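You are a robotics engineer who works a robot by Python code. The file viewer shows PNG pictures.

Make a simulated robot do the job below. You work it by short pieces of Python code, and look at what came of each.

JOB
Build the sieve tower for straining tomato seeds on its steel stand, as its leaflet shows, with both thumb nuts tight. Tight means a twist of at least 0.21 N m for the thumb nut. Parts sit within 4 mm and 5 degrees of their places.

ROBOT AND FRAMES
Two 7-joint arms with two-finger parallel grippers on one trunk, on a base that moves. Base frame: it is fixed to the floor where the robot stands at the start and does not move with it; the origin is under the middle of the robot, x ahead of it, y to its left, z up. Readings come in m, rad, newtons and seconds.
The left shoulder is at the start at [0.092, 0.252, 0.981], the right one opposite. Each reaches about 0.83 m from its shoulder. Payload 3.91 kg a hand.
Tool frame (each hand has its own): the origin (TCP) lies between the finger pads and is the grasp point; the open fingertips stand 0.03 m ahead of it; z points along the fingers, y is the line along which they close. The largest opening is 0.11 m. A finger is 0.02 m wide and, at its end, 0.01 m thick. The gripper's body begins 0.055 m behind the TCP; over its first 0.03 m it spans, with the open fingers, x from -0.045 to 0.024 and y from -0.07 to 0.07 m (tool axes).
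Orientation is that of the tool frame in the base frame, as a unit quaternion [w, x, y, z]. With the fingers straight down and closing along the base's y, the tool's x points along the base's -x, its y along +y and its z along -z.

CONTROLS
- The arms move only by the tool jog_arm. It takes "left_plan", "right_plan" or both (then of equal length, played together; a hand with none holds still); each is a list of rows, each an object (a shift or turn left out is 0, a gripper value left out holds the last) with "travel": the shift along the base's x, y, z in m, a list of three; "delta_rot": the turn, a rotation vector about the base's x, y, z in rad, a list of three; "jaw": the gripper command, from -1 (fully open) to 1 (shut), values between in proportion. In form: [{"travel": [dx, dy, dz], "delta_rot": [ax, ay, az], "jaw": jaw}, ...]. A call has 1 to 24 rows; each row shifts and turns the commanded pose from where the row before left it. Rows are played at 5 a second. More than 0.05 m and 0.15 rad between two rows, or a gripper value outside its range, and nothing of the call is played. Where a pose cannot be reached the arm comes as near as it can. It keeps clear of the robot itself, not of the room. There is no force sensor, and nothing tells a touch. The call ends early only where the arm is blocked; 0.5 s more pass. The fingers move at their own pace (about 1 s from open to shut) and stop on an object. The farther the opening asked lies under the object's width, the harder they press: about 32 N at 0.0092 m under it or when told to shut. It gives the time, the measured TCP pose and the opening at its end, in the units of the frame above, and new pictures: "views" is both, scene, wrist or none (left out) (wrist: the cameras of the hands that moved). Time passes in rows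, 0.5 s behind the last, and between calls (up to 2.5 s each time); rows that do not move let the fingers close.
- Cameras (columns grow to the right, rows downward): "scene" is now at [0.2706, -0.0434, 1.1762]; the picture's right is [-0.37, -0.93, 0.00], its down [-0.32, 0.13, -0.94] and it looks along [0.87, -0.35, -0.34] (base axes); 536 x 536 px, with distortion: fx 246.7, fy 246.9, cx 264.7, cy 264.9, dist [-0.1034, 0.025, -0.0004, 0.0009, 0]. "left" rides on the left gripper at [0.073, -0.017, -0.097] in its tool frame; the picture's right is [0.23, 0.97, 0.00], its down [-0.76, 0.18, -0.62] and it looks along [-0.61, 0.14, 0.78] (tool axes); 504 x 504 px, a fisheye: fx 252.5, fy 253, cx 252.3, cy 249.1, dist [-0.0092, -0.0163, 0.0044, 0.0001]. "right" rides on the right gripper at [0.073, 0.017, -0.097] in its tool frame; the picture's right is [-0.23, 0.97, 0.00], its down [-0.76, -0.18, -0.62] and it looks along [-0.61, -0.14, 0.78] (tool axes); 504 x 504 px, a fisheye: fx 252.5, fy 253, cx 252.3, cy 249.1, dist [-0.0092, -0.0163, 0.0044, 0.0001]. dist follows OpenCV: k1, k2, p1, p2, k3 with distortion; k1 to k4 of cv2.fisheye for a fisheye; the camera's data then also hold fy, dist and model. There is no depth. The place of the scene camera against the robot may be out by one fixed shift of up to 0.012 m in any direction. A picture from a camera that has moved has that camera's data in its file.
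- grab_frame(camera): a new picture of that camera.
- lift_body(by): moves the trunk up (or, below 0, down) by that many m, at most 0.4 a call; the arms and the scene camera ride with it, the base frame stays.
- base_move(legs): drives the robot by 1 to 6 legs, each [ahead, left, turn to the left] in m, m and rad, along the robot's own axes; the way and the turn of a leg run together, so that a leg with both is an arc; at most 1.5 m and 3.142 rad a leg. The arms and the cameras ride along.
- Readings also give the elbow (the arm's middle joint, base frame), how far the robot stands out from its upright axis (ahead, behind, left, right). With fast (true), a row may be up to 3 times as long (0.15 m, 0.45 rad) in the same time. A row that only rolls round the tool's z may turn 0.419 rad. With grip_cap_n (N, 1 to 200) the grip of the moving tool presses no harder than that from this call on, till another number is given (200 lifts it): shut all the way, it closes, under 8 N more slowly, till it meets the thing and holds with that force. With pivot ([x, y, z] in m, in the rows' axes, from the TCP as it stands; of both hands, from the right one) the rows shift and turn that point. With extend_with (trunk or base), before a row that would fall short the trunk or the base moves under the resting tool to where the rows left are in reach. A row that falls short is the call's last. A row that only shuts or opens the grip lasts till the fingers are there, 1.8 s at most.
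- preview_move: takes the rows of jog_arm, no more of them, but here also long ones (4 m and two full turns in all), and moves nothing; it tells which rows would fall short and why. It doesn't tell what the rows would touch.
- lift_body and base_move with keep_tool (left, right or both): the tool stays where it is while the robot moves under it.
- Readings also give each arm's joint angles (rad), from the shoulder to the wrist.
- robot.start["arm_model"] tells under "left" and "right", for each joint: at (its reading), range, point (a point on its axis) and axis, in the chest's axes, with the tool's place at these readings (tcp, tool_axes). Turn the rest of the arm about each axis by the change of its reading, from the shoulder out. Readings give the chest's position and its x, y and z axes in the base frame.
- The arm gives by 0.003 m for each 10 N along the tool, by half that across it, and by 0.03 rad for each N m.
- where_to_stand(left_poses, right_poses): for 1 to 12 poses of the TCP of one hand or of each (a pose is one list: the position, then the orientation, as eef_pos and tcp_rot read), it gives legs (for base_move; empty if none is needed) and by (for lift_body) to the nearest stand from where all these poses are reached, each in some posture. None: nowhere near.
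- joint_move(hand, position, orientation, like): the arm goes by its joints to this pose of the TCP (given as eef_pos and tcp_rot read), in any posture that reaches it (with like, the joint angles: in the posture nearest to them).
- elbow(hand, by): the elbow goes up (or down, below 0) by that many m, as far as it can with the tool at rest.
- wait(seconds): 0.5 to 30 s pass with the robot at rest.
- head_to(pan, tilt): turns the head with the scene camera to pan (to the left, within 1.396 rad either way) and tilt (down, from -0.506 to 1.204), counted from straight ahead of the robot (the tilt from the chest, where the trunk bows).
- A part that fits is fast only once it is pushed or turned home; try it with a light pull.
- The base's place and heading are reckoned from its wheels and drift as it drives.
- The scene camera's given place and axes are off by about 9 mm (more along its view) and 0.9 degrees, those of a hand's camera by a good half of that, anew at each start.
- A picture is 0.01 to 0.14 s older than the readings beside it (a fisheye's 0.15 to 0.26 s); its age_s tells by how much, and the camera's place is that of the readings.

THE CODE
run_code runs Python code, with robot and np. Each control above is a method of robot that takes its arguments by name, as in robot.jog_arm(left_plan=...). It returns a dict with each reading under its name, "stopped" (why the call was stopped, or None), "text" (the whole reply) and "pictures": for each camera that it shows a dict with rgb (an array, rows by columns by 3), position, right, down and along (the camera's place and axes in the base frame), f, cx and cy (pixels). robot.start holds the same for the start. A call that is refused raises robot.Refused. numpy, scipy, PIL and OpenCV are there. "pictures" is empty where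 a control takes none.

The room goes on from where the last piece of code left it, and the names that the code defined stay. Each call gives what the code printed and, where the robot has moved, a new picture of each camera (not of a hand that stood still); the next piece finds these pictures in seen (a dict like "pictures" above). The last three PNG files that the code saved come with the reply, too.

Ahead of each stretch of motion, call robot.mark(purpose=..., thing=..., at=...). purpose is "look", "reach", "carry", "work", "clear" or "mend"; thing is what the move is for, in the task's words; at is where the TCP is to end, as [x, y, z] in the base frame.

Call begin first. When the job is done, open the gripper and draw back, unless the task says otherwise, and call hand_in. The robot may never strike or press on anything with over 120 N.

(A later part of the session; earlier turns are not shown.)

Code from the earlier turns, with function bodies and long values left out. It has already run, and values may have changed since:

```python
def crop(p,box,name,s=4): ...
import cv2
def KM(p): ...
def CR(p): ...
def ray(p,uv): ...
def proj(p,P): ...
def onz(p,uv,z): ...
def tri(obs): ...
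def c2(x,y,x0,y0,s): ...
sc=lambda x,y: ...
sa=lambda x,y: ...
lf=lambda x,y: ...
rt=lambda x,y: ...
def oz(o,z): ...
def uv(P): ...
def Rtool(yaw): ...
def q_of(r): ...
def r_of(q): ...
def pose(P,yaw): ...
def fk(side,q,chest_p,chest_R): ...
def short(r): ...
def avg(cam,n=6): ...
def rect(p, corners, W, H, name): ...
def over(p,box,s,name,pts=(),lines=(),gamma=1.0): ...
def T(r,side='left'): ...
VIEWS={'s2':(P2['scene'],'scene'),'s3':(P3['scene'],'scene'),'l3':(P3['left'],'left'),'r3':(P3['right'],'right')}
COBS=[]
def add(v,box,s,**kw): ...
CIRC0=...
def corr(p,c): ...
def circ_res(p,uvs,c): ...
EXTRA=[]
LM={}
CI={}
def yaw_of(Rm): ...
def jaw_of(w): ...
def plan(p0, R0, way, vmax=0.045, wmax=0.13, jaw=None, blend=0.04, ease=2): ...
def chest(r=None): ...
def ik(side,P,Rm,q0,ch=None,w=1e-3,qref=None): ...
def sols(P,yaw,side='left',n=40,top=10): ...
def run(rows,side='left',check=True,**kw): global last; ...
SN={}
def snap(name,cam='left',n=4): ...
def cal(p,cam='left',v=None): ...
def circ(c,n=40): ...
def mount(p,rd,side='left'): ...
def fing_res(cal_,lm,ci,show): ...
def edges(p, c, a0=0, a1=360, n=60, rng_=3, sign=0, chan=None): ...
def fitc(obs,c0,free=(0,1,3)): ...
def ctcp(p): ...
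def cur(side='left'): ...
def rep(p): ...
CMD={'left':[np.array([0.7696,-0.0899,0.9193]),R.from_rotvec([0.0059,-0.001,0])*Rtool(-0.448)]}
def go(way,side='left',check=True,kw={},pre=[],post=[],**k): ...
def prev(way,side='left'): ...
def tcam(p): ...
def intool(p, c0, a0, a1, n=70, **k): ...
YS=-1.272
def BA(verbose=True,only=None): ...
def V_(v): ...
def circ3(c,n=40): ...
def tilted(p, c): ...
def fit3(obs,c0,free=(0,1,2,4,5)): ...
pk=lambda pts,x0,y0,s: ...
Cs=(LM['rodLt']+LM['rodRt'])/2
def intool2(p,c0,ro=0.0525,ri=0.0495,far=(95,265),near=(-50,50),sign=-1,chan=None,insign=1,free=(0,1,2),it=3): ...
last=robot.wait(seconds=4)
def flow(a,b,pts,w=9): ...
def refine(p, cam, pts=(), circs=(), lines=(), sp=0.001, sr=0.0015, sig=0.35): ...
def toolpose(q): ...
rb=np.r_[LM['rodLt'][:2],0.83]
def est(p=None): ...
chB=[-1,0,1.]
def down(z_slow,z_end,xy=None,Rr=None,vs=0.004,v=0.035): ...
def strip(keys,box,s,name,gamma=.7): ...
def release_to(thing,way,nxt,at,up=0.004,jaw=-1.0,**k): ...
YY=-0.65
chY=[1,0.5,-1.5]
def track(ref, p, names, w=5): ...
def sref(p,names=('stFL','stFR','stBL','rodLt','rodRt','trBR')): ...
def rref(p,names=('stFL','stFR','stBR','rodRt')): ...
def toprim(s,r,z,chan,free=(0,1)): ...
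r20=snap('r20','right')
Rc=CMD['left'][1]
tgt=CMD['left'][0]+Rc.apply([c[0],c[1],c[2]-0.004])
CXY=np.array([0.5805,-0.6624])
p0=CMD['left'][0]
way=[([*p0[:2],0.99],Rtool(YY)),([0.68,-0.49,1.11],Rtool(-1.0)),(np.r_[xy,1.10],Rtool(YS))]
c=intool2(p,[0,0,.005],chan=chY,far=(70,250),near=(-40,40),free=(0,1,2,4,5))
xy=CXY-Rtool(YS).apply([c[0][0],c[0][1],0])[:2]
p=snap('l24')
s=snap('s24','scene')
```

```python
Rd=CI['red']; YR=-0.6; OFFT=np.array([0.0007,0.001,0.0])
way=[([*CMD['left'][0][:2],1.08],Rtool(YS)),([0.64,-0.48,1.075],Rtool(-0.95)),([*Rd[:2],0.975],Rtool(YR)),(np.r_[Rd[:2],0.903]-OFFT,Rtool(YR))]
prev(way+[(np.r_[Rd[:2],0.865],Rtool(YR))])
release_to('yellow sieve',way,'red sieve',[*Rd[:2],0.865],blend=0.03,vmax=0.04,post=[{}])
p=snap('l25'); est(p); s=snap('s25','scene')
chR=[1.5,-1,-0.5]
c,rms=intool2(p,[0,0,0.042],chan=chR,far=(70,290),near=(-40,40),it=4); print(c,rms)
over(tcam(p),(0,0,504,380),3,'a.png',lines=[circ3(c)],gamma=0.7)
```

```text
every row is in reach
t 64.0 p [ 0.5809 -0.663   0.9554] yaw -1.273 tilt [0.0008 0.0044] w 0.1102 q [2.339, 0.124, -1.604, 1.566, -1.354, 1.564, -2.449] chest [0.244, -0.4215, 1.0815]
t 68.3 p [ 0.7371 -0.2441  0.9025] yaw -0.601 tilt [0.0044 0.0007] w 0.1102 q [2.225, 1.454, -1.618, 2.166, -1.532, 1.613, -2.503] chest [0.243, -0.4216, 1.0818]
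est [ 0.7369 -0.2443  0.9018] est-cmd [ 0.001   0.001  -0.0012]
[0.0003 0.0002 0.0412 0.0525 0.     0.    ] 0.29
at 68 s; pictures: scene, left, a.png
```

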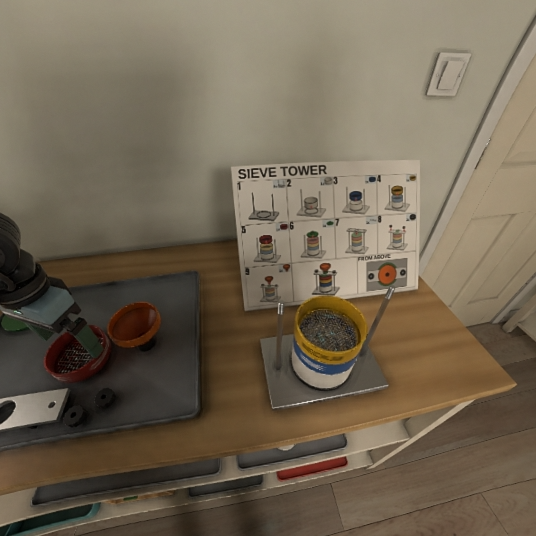

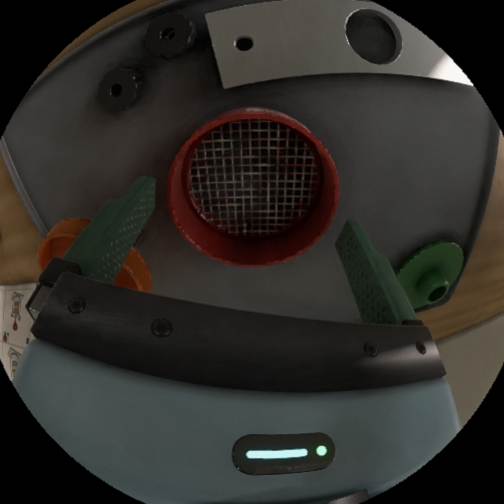

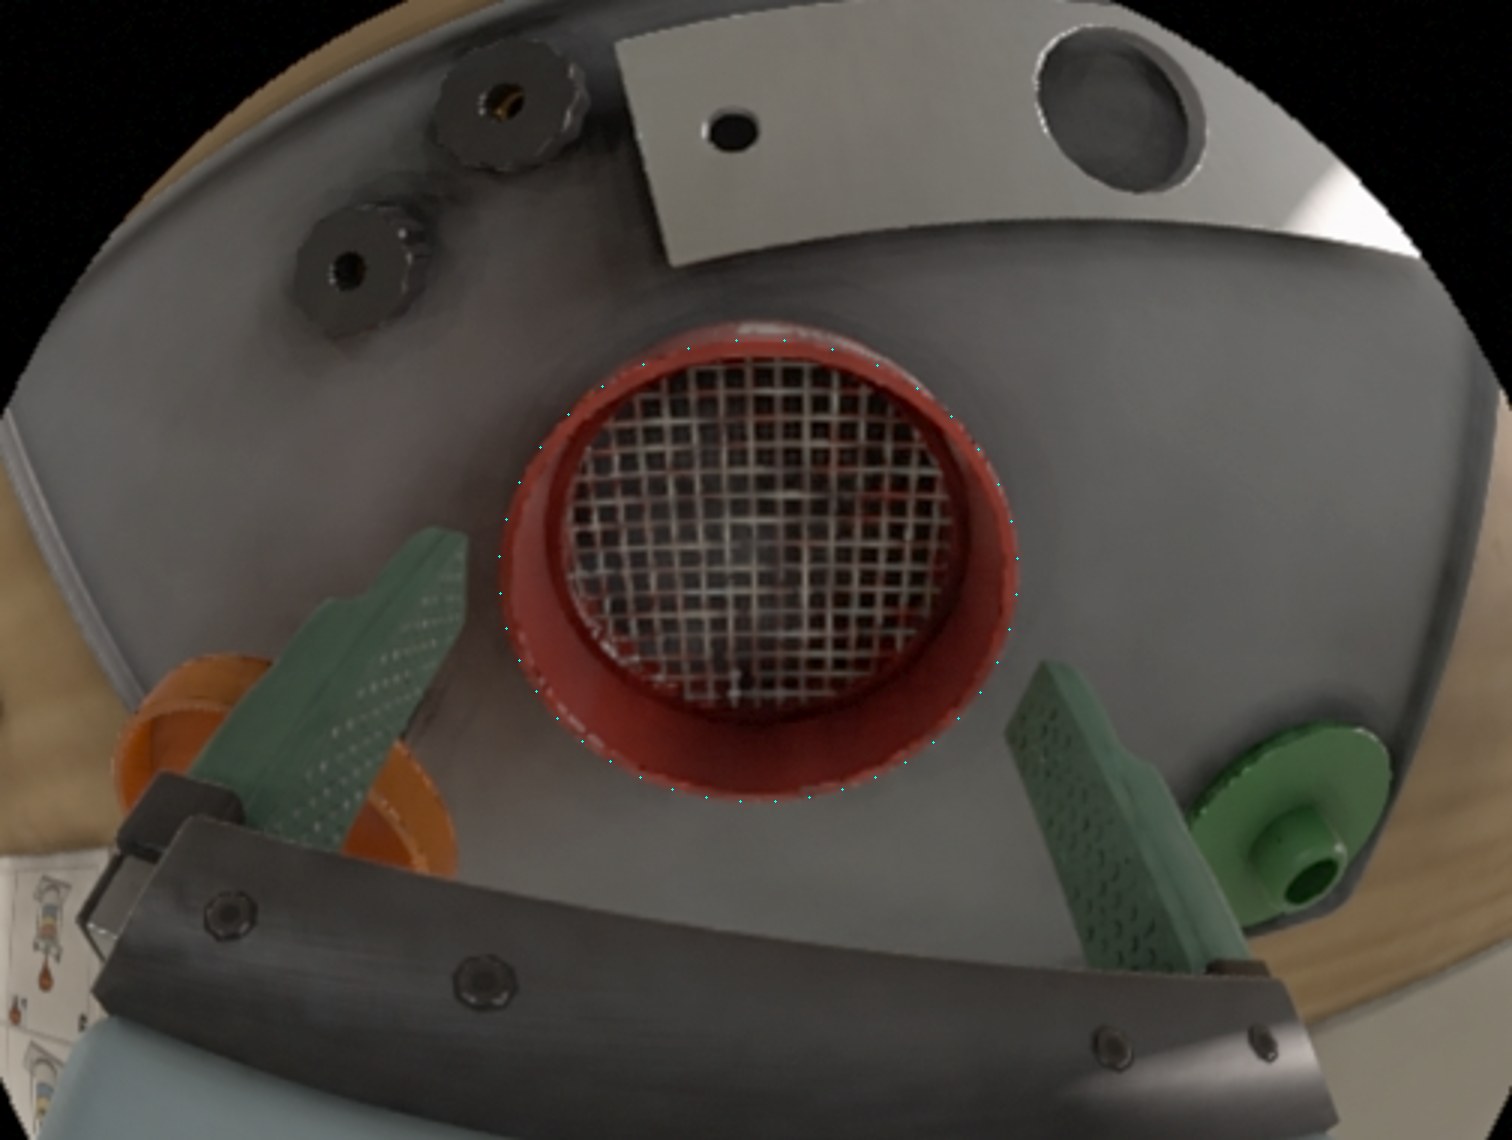

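```python
Rc=CMD['left'][1]; tgt=CMD['left'][0]+Rc.apply([c[0],c[1],c[2]-0.004]); print(tgt)
go([(tgt,Rc)],vmax=0.016,post=[{}])
run([{'jaw':1.0}]); p=snap('l26'); est(p)
c=intool2(p,[0,0,.004],chan=chR,far=(70,250),near=(-40,40),free=(0,1,2,4,5)); print(c)
assert last['left_grip_width']>0.1 and np.hypot(*c[0][:2])<0.0025
robot.mark(purpose='carry',thing='red sieve',at=[*Cs[:2],0.984])
p0=CMD['left'][0]; xy=CXY-Rtool(YS).apply([c[0][0],c[0][1],0])[:2]
way=[([*p0[:2],0.99],Rtool(YR)),([0.64,-0.47,1.11],Rtool(-1.0)),(np.r_[xy,1.10],Rtool(YS))]
go(way,blend=0.05,vmax=0.033,ease=3)
p=snap('l27'); est(p)
c=intool2(p,[0,0,.005],chan=chR,far=(70,250),near=(-40,40),free=(0,1,2,4,5)); print(c)
assert last['left_grip_width']>0.1 and np.hypot(*c[0][:2])<0.0025
xy=CXY-Rtool(YS).apply([c[0][0],c[0][1],0])[:2]; zs=0.9793+c[0][2]
down(zs+0.014,zs-0.003,xy)
p=snap('l28'); est(p); s=snap('s28','scene'); print('seat expected',zs)
print(intool2(p,[0,0,.005],chan=chR,far=(70,250),near=(-40,40),free=(0,1,2,4,5)))
over(cal(s,'scene'),(255,270,405,415),8,'b.png',gamma=0.7)
```

```text
[ 0.7358 -0.2449  0.8658]
t 69.8 p [ 0.7367 -0.2444  0.8653] yaw -0.601 tilt [0.0044 0.0007] w 0.1102 q [2.145, 1.454, -1.655, 2.168, -1.604, 1.522, -2.499] chest [0.243, -0.4215, 1.0818]
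t 70.7 p [ 0.7368 -0.2443  0.8652] yaw -0.601 tilt [-0.0019  0.0006] w 0.1039 q [2.143, 1.456, -1.653, 2.166, -1.602, 1.518, -2.503] chest [0.243, -0.4215, 1.0818]
est [ 0.737  -0.2443  0.8648] est-cmd [ 0.0012  0.0006 -0.001 ]
(array([ 0.0004,  0.0003,  0.0048,  0.0525,  0.0065, -0.0011]), 0.39)
t 75.6 p [ 0.5811 -0.6607  1.101 ] yaw -1.267 tilt [ 0.0016 -0.0012] w 0.1039 q [2.532, 0.075, -1.447, 1.365, -1.192, 1.798, -2.524] chest [0.2442, -0.4217, 1.084]
est [ 0.5813 -0.6604  1.1001] est-cmd [0.0009 0.0025 0.0001]
(array([ 0.0004,  0.    ,  0.0049,  0.0525,  0.004 , -0.    ]), 0.43)
t 78.0 p [ 0.5822 -0.6617  0.9844] yaw -1.271 tilt [-0.0004  0.0028] w 0.1039 q [2.367, 0.122, -1.576, 1.548, -1.325, 1.6, -2.457] chest [0.2431, -0.4211, 1.0851]
est [ 0.582  -0.6611  0.9841] est-cmd [0.0014 0.0017 0.0028]
seat expected 0.9842405405939559
(array([0.0004, 0.0001, 0.0049, 0.0525, 0.0038, 0.0008]), 0.55)
at 78 s; pictures: scene, left, b.png
```

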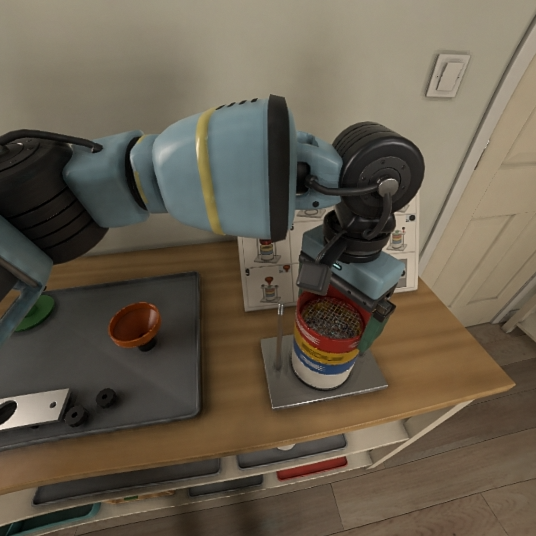

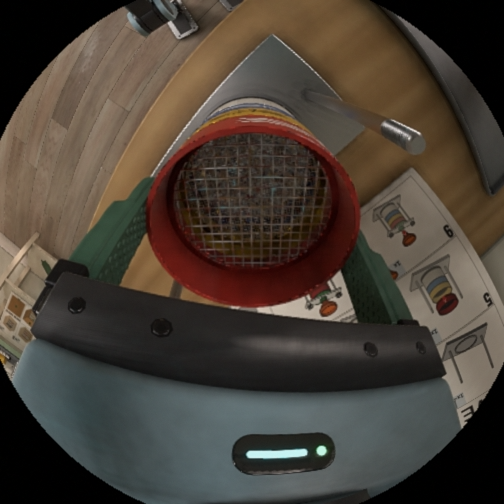

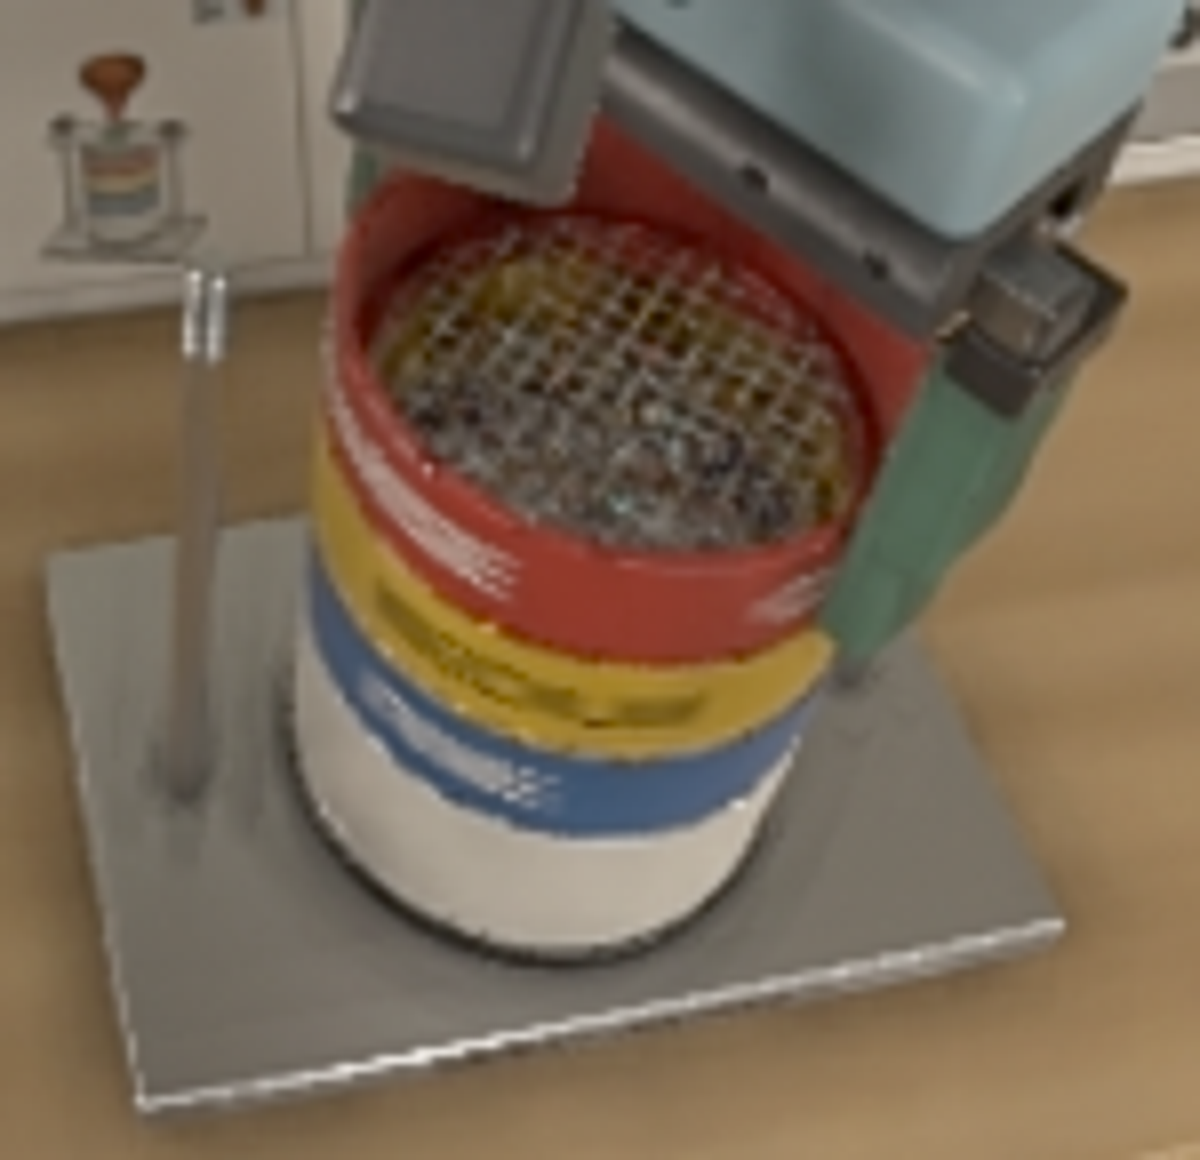

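```python
over(SN['l15'],(375,120,495,250),10,'a.png',gamma=0.6)
over(SN['l25'],(85,0,275,125),8,'b.png',gamma=0.5)
over(SN['l25'],(330,0,480,320),4,'c.png',gamma=0.6)
```

```text
at 78 s; pictures: a.png, b.png, c.png
```

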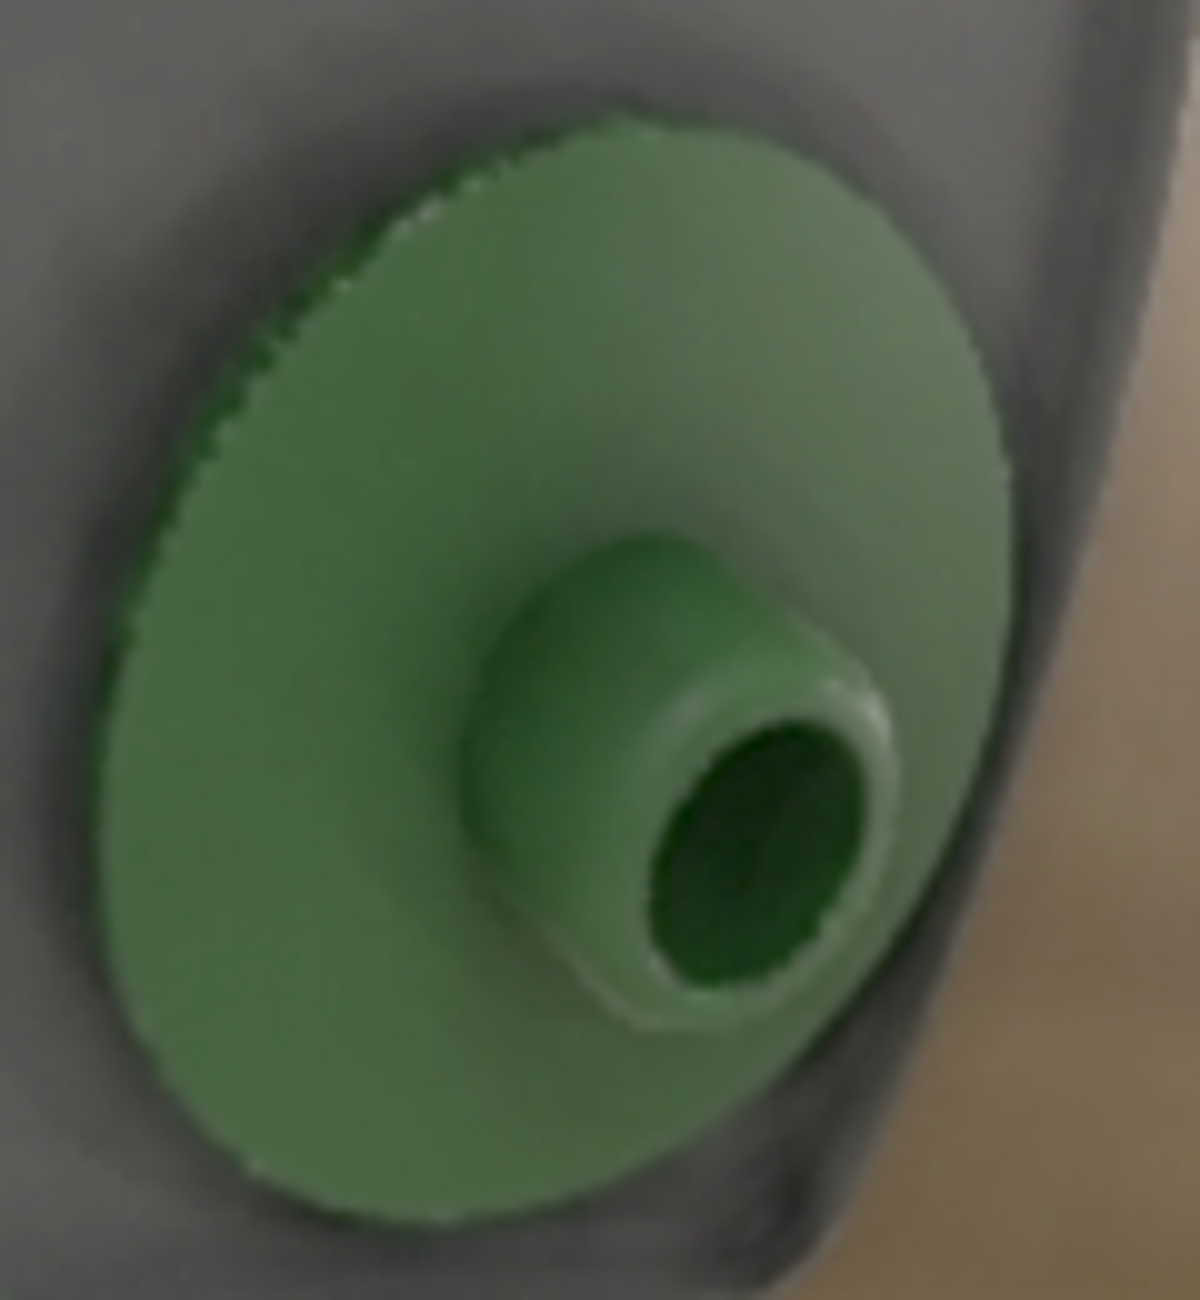

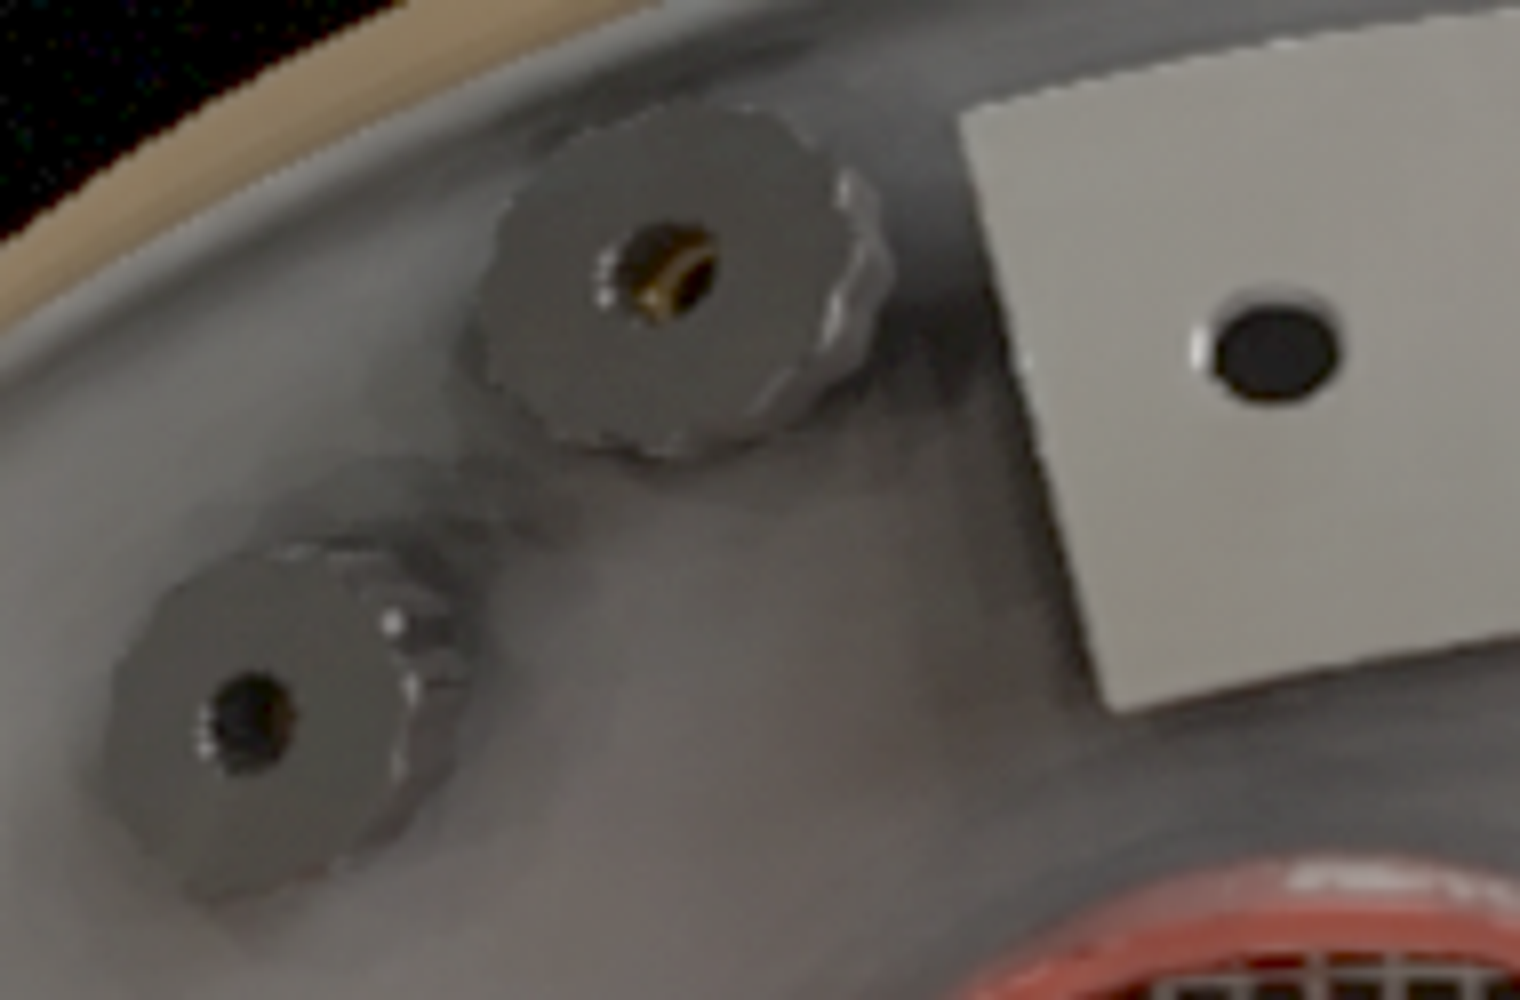

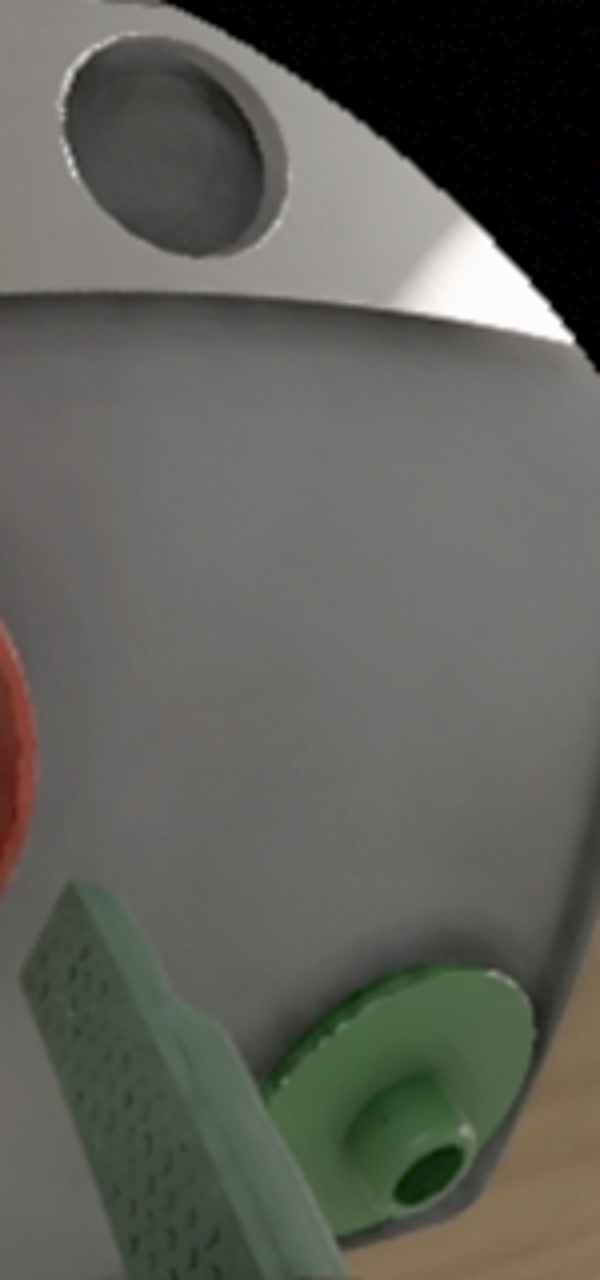

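```python
for v in('l15','l25','l20'): VIEWS[v]=(SN[v],'left')
add('l15',(375,120),10,lidT=(757,853),lidF=[(100,800),(135,620),(240,410),(400,230),(620,120),(780,150),(930,280),(1012,520),(970,780),(800,1050),(600,1185),(430,1222),(240,1155),(120,990)],
    lidH=[(648,895),(680,800),(760,728),(830,730),(866,800),(840,890),(770,970),(700,987)],lidN=[(462,770),(490,650),(560,570),(650,533),(480,850)])
add('l25',(85,0),8,nutA=(248,724),nutB=(660,272),barR=(1268,347),barFR=(958,116),barBR=(1115,717))
add('l25',(330,0),4,lidT=(428,1177),barC=[(60,110),(90,50),(160,33),(240,72),(288,170),(265,235),(200,256),(110,215)])
add('l4',(180,10),5,lidF=[(228,1205),(260,1110),(340,1052),(540,1045),(620,1110),(650,1200),(610,1295),(450,1366),(300,1320)],lidH=[(393,1278),(410,1250),(445,1240),(480,1250),(494,1278),(478,1305),(443,1317),(408,1305)])
add('l5',(0,0),3,barC=[(350,178),(380,112),(445,85),(495,108),(508,150),(485,210),(420,242),(370,222)])
add('l7',(0,0),3,barC=[(273,178),(305,95),(385,54),(440,78),(457,125),(430,200),(350,247),(295,225)])
CIRC0.update(lidF=[0.9026,-0.0932,0.833,0.0525],lidH=[0.9026,-0.0932,0.856,0.01],lidN=[0.9026,-0.0932,0.833,0.017],barC=[0.66,-0.137,0.842,0.018])
COBS[:]=[o for o in COBS if not(o[0]=='l4' and o[1] in('blue','red','yel'))]
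for v,k,ch,ar in(('l15','blue',chB,(-135,85)),('l20','yel',chY,(-150,70)),('l25','red',chR,(-145,75))):
    cc=np.r_[CI[k][:2],0.8605,0.0525]; q=cal(SN[v])
    for i in range(3): e=edges(q,cc,*ar,50,sign=-1,chan=ch); cc,rms=fitc([(q,e)],cc,free=(0,1,2))
    print(k,cc,rms); COBS.append((v,k,e))
COBS.append(('l4','red',edges(V_('l4'),np.r_[CI['red'][:2],0.8605,0.0525],-190,-20,40,sign=-1,chan=chR)))
COBS[:]=[o for o in COBS if not(o[0] in('s3','l3') and o[1] in('blue','red','yel','pan'))]
EXTRA.append(lambda cal,lm,ci,show:np.r_[ci['lidF'][:2]-ci['lidH'][:2],ci['lidF'][:3]-ci['lidN'][:3],ci['lidH'][:3]-lm['lidT'],ci['barC'][:3]-(lm['barL']+lm['barR'])/2]/0.0003)
BA()
```

```text
blue [ 0.8744 -0.2475  0.8603  0.0525] 0.37
yel [ 0.8512 -0.3868  0.8606  0.0525] 0.16
red [ 0.7372 -0.2442  0.8612  0.0525] 0.15
s2 {} rms 0.20 [ 0.0007  0.0005 -0.001  -0.0005  0.0003 -0.0007]
s3 {'barFR': (-0.8, -0.2)} rms 0.30 [-0.0003 -0.0001  0.0006  0.0005 -0.0004  0.0006]
l3 {} rms 0.23 [-0.0003  0.0007 -0.0001 -0.0002 -0.0003  0.0007]
r3 {} rms 0.28 [ 0.     -0.0003  0.      0.0001 -0.0002 -0.0003]
l4 {} rms 0.15 [-0.0002  0.0004 -0.0003 -0.0003  0.0003 -0.0002]
l8 {} rms 0.29 [-0.      0.0009  0.0004 -0.0007  0.0012 -0.0009]
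s8 {'rodRt': (-0.4, -1.1)} rms 0.44 [-0.0003 -0.0005  0.0002  0.     -0.      0.0001]
r8 {} rms 0.22 [ 0.0001 -0.     -0.0001 -0.0001  0.0004  0.0003]
l5 {} rms 0.08 [-0.0004  0.0005 -0.0005  0.     -0.0003  0.0001]
l7 {} rms 0.11 [ 0.0001 -0.0008  0.0003  0.0001 -0.0001  0.0005]
l15 {} rms 0.07 [-0.0003 -0.0002 -0.0003  0.0002 -0.     -0.0001]
l25 {} rms 0.21 [ 0.0007 -0.0007  0.0005  0.0004 -0.0005 -0.    ]
fing 0.11 [[0.0, 0.2], [0.0, 0.0], [0.1, -0.2], [-0.1, -0.1]]
scene [ 0.0004 -0.0042 -0.0073  0.0066 -0.0103  0.0017] [0.0011 0.0014 0.0015 0.0024 0.002  0.0016]
left [-0.0009 -0.0003  0.0069 -0.0047  0.0099 -0.0061] [0.0003 0.0006 0.0016 0.0018 0.0015 0.0013]
right [ 0.0028 -0.0064 -0.0049 -0.0011  0.0046  0.0002] [0.0019 0.0019 0.0024 0.0028 0.0033 0.0025]
stFL [ 0.5366 -0.5523  0.8299] [0.0008 0.0008 0.0021]
stFR [ 0.4984 -0.7484  0.8302] [0.0009 0.001  0.0021]
stBL [ 0.6638 -0.5764  0.8299] [0.001  0.0007 0.0021]
stBR [ 0.6265 -0.7723  0.8298] [0.0011 0.0011 0.0021]
rodLt [ 0.5966 -0.5856  1.0052] [0.0009 0.0007 0.0018]
rodRt [ 0.5663 -0.7394  1.0051] [0.0009 0.0009 0.0018]
nutA [ 0.6374 -0.2964  0.8408] [0.0008 0.0006 0.0017]
nutB [ 0.6216 -0.2517  0.8407] [0.0008 0.0006 0.0017]
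barR [ 0.6479 -0.2151  0.8424] [0.0008 0.0005 0.0017]
lidT [ 0.9023 -0.0934  0.8566] [0.0012 0.0006 0.0018]
barFR [ 0.6209 -0.228   0.8423] [0.0008 0.0006 0.0017]
barBR [ 0.6706 -0.2356  0.8426] [0.0008 0.0005 0.0017]
trBR [ 0.9045 -0.4908  0.8337] [0.0028 0.001  0.0029]
barL [ 0.6721 -0.0601  0.8425] [0.0009 0.0005 0.0017]
barBL [ 0.6995 -0.047   0.8446] [0.0009 0.0006 0.0025]
barFL [ 0.6503 -0.0387  0.8426] [0.001  0.0007 0.0024]
barC [ 0.6599 -0.1375  0.8425  0.0196] [0.0008 0.0005 0.0017 0.0002]
blue [ 0.874  -0.2478  0.8604  0.0526] [0.0011 0.0008 0.0018 0.0004]
fing [ 0.0096  0.0007  0.0295 -0.    ] [0.0002 0.0006 0.0008 0.001 ]
fun [ 0.7342 -0.3623  0.8971  0.0437] [0.001  0.0008 0.0017 0.0004]
lidF [ 0.9024 -0.0931  0.834   0.0531] [0.0012 0.0007 0.0019 0.0004]
lidH [ 0.9024 -0.0932  0.8566  0.0122] [0.0012 0.0007 0.0018 0.0003]
lidN [ 0.9024 -0.093   0.834   0.0173] [0.0012 0.0007 0.0019 0.0006]
pan [ 0.7714 -0.0887  0.879   0.0527] [0.001  0.0005 0.0019 0.0003]
red [ 0.7372 -0.2435  0.8604  0.0526] [0.0009 0.0006 0.0017 0.0003]
yel [ 0.8513 -0.3869  0.8604  0.0527] [0.0012 0.0009 0.0018 0.0004]
at 78 s; pictures: none, as the robot has not moved
```

```python
Ld=CI['lidH']; YL=-0.1
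way=[([*CMD['left'][0][:2],1.08],Rtool(YS)),([0.65,-0.48,1.07],Rtool(-0.95)),([*Ld[:2],0.96],Rtool(YL)),(np.r_[Ld[:2],0.90]-OFFT,Rtool(YL))]
prev(way+[(np.r_[Ld[:2],0.867],Rtool(YL))])
robot.mark(purpose='clear',thing='red sieve',at=[*Cs[:2],1.08])
go([(CMD['left'][0]+[0,0,0.003],CMD['left'][1])],jaw=-1.0,post=[{}])
robot.mark(purpose='reach',thing='green lid',at=[*Ld[:2],0.867])
rows=plan(*CMD['left'],way,blend=0.03,vmax=0.042)+[{}]; print(len(rows))
for r_ in rows[8:]: r_['jaw']=jaw_of(0.06)
run(rows); CMD['left']=[way[-1][0],way[-1][1]]
p=snap('l29'); est(p); s=snap('s29','scene')
q=tcam(p); chG=[-1,2,-1.]
cf=np.array([0,0,0.066,0.053]); ch_=np.array([0,0,0.0434,0.0122])
for i in range(3):
    cf,r1=fitc([(q,edges(q,cf,-110,110,60,sign=-1,chan=chG))],cf,free=(0,1,2)); ch_,r2=fitc([(q,edges(q,ch_,0,360,40,sign=1))],ch_,free=(0,1,3))
print(cf,r1,ch_,r2)
over(q,(100,60,400,340),4.5,'a.png',lines=[circ(cf),circ(ch_)],gamma=0.6)
```

```text
every row is in reach
t 78.6 p [ 0.5822 -0.6619  0.9848] yaw -1.271 tilt [-0.0004  0.0028] w 0.1102 q [2.367, 0.122, -1.574, 1.548, -1.325, 1.6, -2.457] chest [0.2434, -0.4213, 1.085]
23
t 83.4 p [ 0.9018 -0.0918  0.9012] yaw -0.106 tilt [0.0041 0.0018] w 0.0599 q [2.218, 1.417, -1.632, 1.386, -1.562, 1.611, -2.751] chest [0.2427, -0.421, 1.0837]
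est [ 0.9013 -0.0919  0.901 ] est-cmd [-0.0004  0.0023  0.001 ]
[-0.0006 -0.0015  0.0704  0.053 ] 0.51 [ 0.0017 -0.0017  0.0434  0.0122] 0.25
at 83 s; pictures: scene, left, a.png
```

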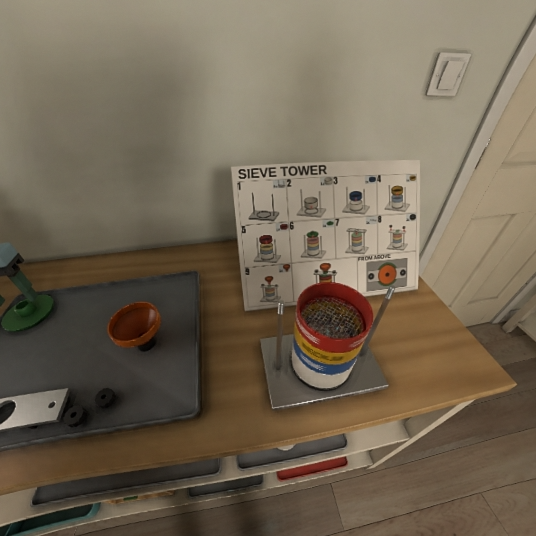

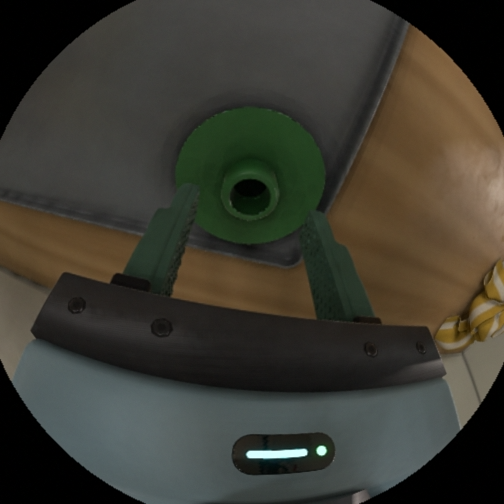

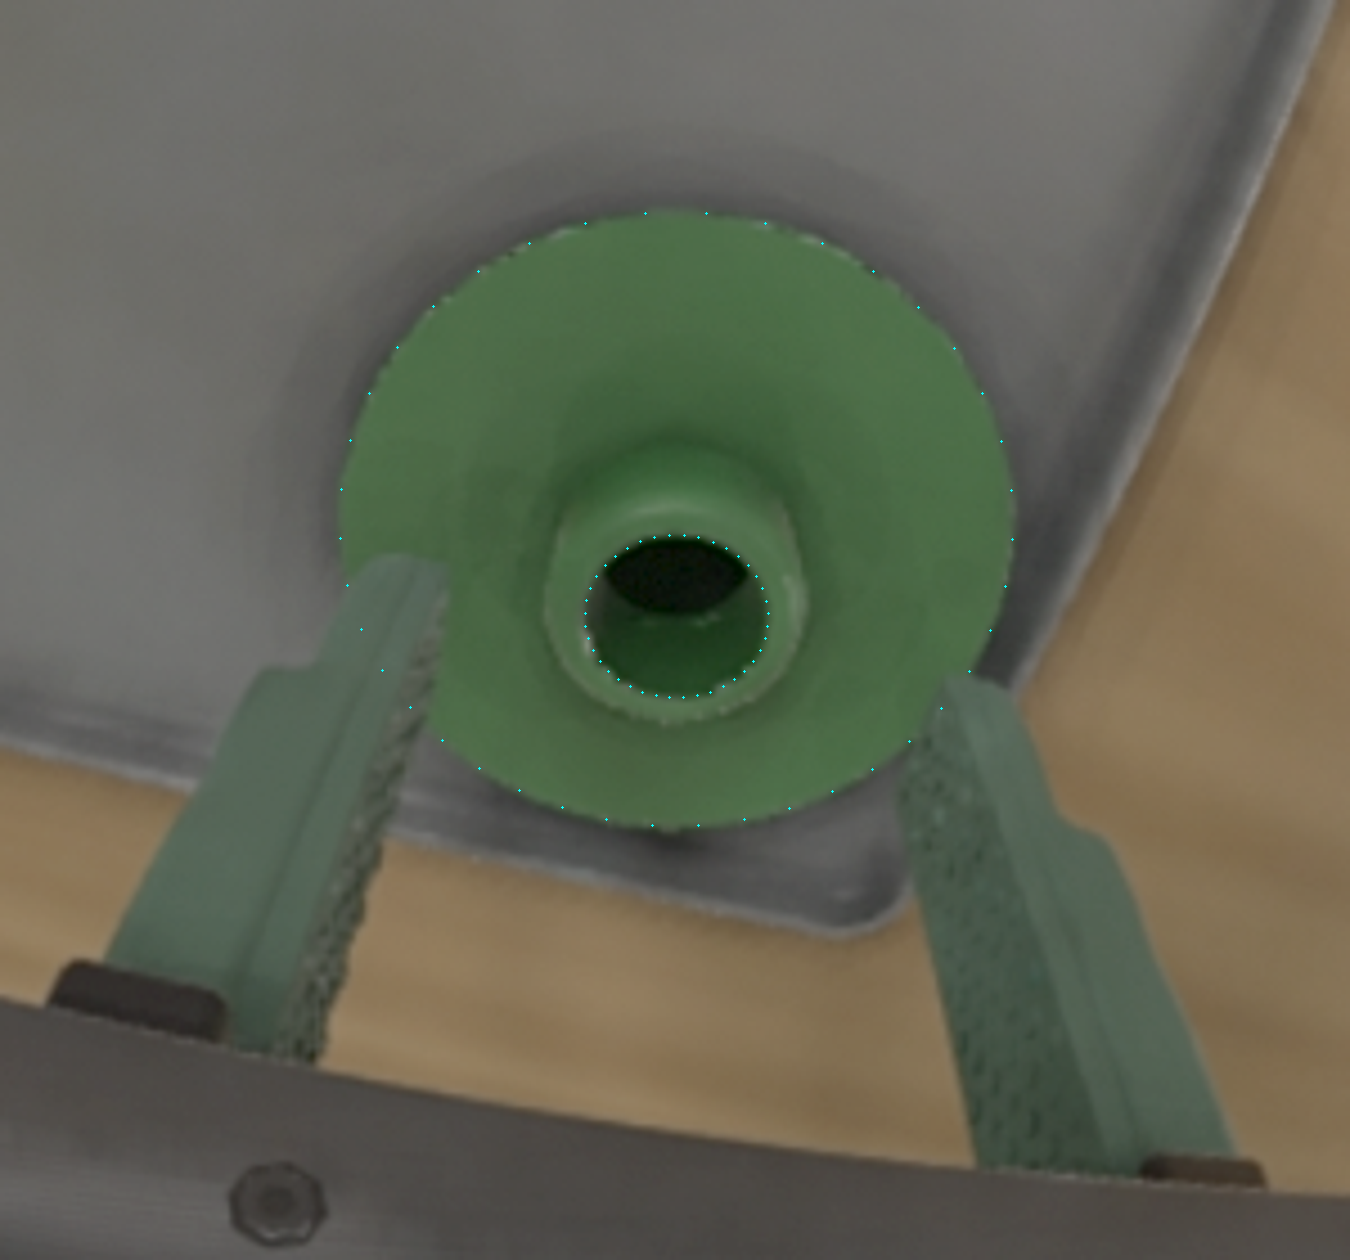

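```python
def lidfit(p,z0,arcs=((-60,60),(125,235)),free=(0,1,2)):
    q=tcam(p); c=np.array([0,0,z0,0.0525,0,0.])
    for i in range(4):
        e=np.vstack([edges(tilted(q,c),c[:4],a,b,40,sign=-1,chan=chG) for a,b in arcs]); c,rms=fit3([(q,e)],c,free=free)
    h=np.r_[c[:2],c[2]-0.0226,0.012]
    for i in range(3): h,r2=fitc([(q,edges(q,h,0,360,40,sign=1))],h,free=(0,1,3))
    return c,rms,h,r2
c,rms,h,r2=lidfit(SN['l29'],0.069); print(c,rms,h,r2)
Rc=CMD['left'][1]; tgt=CMD['left'][0]+Rc.apply([c[0],c[1],c[2]-0.033]); print(tgt)
go([(tgt,Rc)],vmax=0.016,post=[{}])
run([{'jaw':1.0}]); p=snap('l30'); est(p)
c,rms,h,r2=lidfit(p,0.033,arcs=((-65,65),(150,210))); print(c,rms,h,r2)
over(tcam(p),(100,60,400,340),4.5,'a.png',lines=[circ3(c),circ(h)],gamma=0.6)
```

```text
[ 0.0001 -0.0016  0.0685  0.0525  0.      0.    ] 0.24 [ 0.0004 -0.0014  0.0459  0.0124] 0.25
[ 0.9015 -0.0958  0.8645]
t 84.8 p [ 0.9026 -0.0948  0.8666] yaw -0.106 tilt [ 0.002  -0.0001] w 0.0602 q [2.145, 1.41, -1.653, 1.384, -1.555, 1.515, -2.745] chest [0.2424, -0.4211, 1.0838]
t 85.9 p [ 0.9023 -0.0948  0.8668] yaw -0.098 tilt [-0.0001 -0.002 ] w 0.0348 q [2.143, 1.412, -1.651, 1.388, -1.557, 1.513, -2.737] chest [0.2425, -0.4211, 1.0837]
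est [ 0.9022 -0.095   0.8658] est-cmd [0.0007 0.0008 0.0013]
[ 0.0009 -0.0002  0.0307  0.0525  0.      0.    ] 0.27 [ 0.0013 -0.0001  0.0081  0.0123] 0.43
at 86 s; pictures: scene, left, a.png
```

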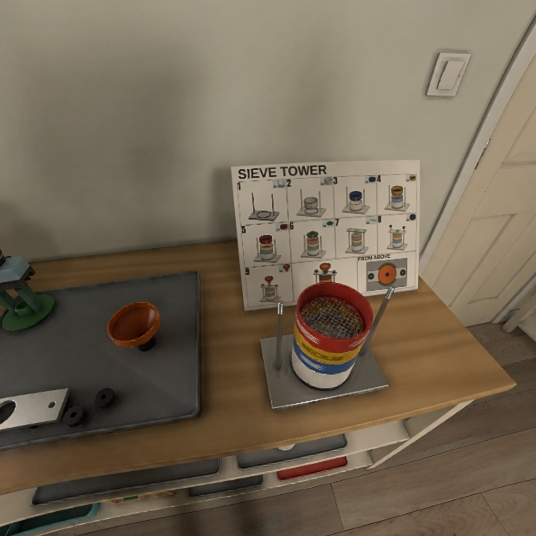

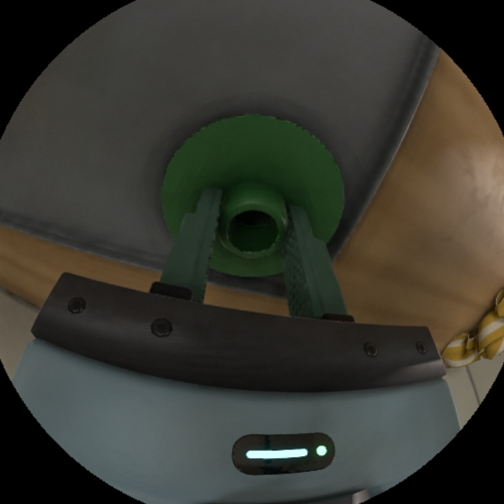

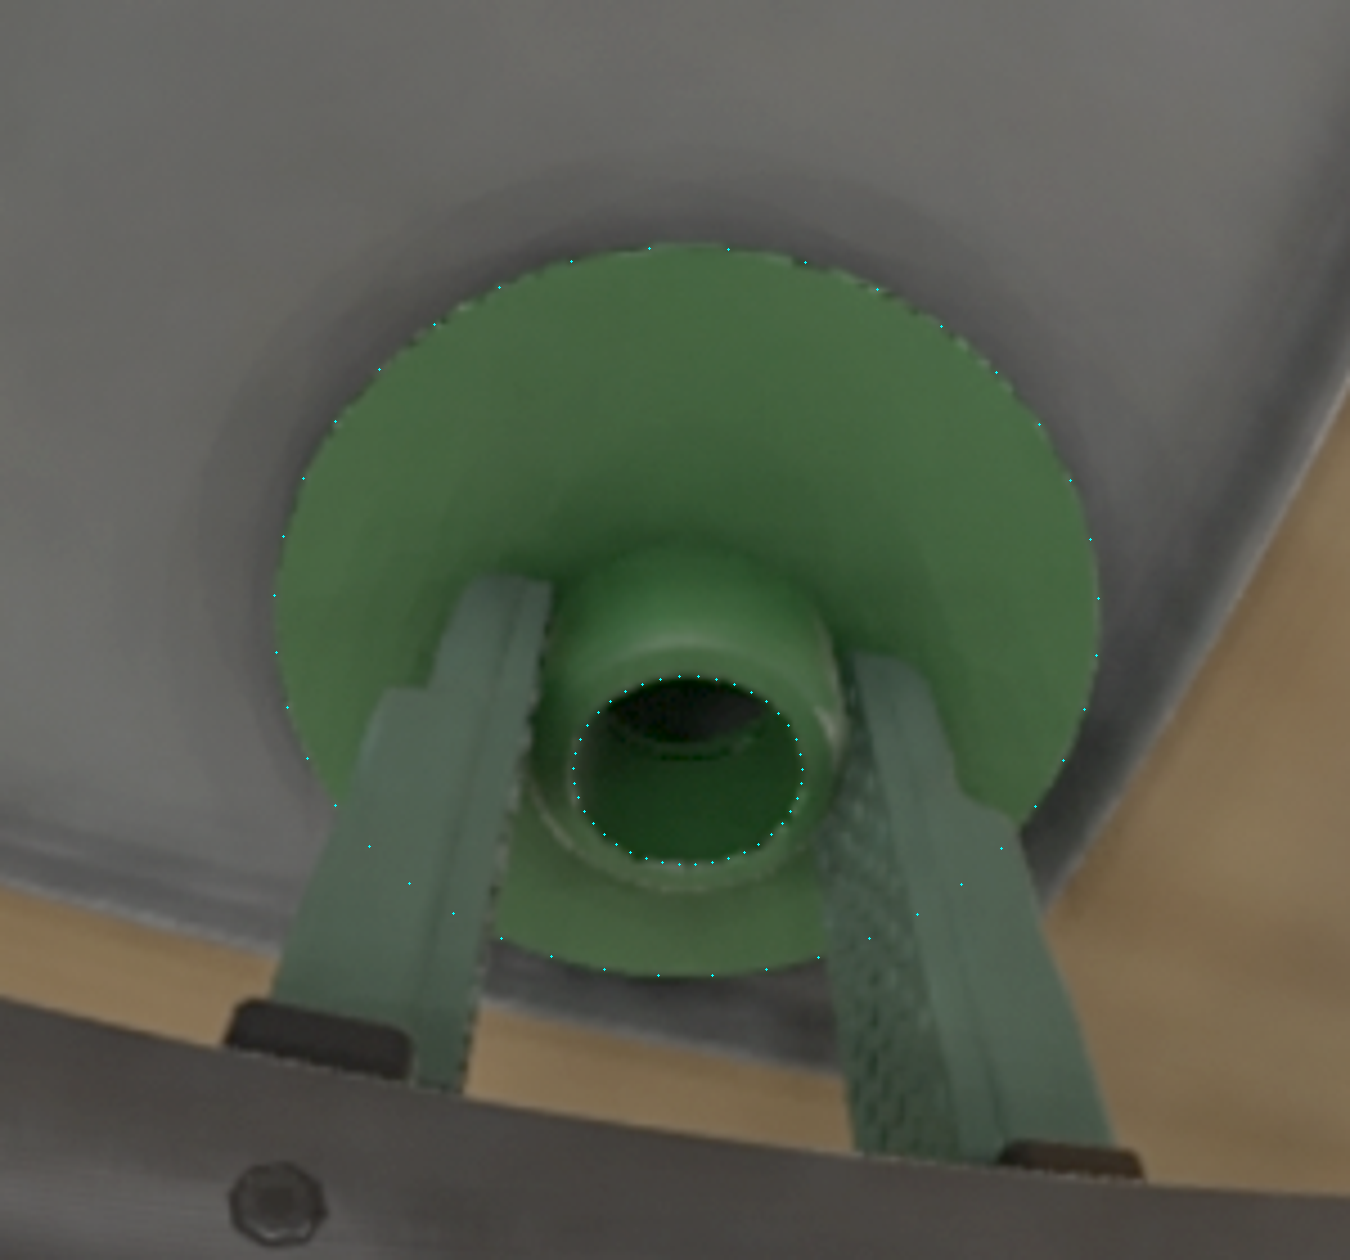

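```python
robot.mark(purpose='carry',thing='green lid',at=[*Cs[:2],1.015])
CXY=np.array([0.5803,-0.6630])
p0=CMD['left'][0]; xy=CXY-Rtool(YS).apply([c[0],c[1],0])[:2]
way=[([*p0[:2],0.95],Rtool(YL)),([0.67,-0.46,1.10],Rtool(-0.9)),(np.r_[xy,1.095],Rtool(YS))]
print(len(plan(*CMD['left'],way,blend=0.05,vmax=0.038,ease=3)))
go(way,blend=0.05,vmax=0.038,ease=3)
p=snap('l31'); est(p)
c,rms,h,r2=lidfit(p,0.031,arcs=((-65,65),(150,210))); print(c,rms,h,r2, lidfit(p,0.031,arcs=((-65,65),(150,210)),free=(0,1,2,4,5))[:2])
over(cal(p),(100,20,440,340),4,'a.png',pts=list(LM.values())+[rb],lines=[circ([*Cs[:2],.979,.0525])],gamma=0.7)
```

```text
24
t 91.2 p [ 0.5823 -0.6611  1.0934] yaw -1.274 tilt [-0.0008 -0.0044] w 0.0348 q [2.532, 0.079, -1.459, 1.37, -1.194, 1.784, -2.532] chest [0.2444, -0.4218, 1.0824]
est [ 0.5833 -0.6613  1.0937] est-cmd [ 0.0026  0.0025 -0.0013]
[ 0.0009 -0.0003  0.0312  0.0525  0.      0.    ] 0.38 [0.     0.0004 0.0086 0.0119] 0.88 (array([ 0.0009, -0.0001,  0.0319,  0.0525, -0.0006, -0.014 ]), 0.34)
at 91 s; pictures: scene, left, a.png
```

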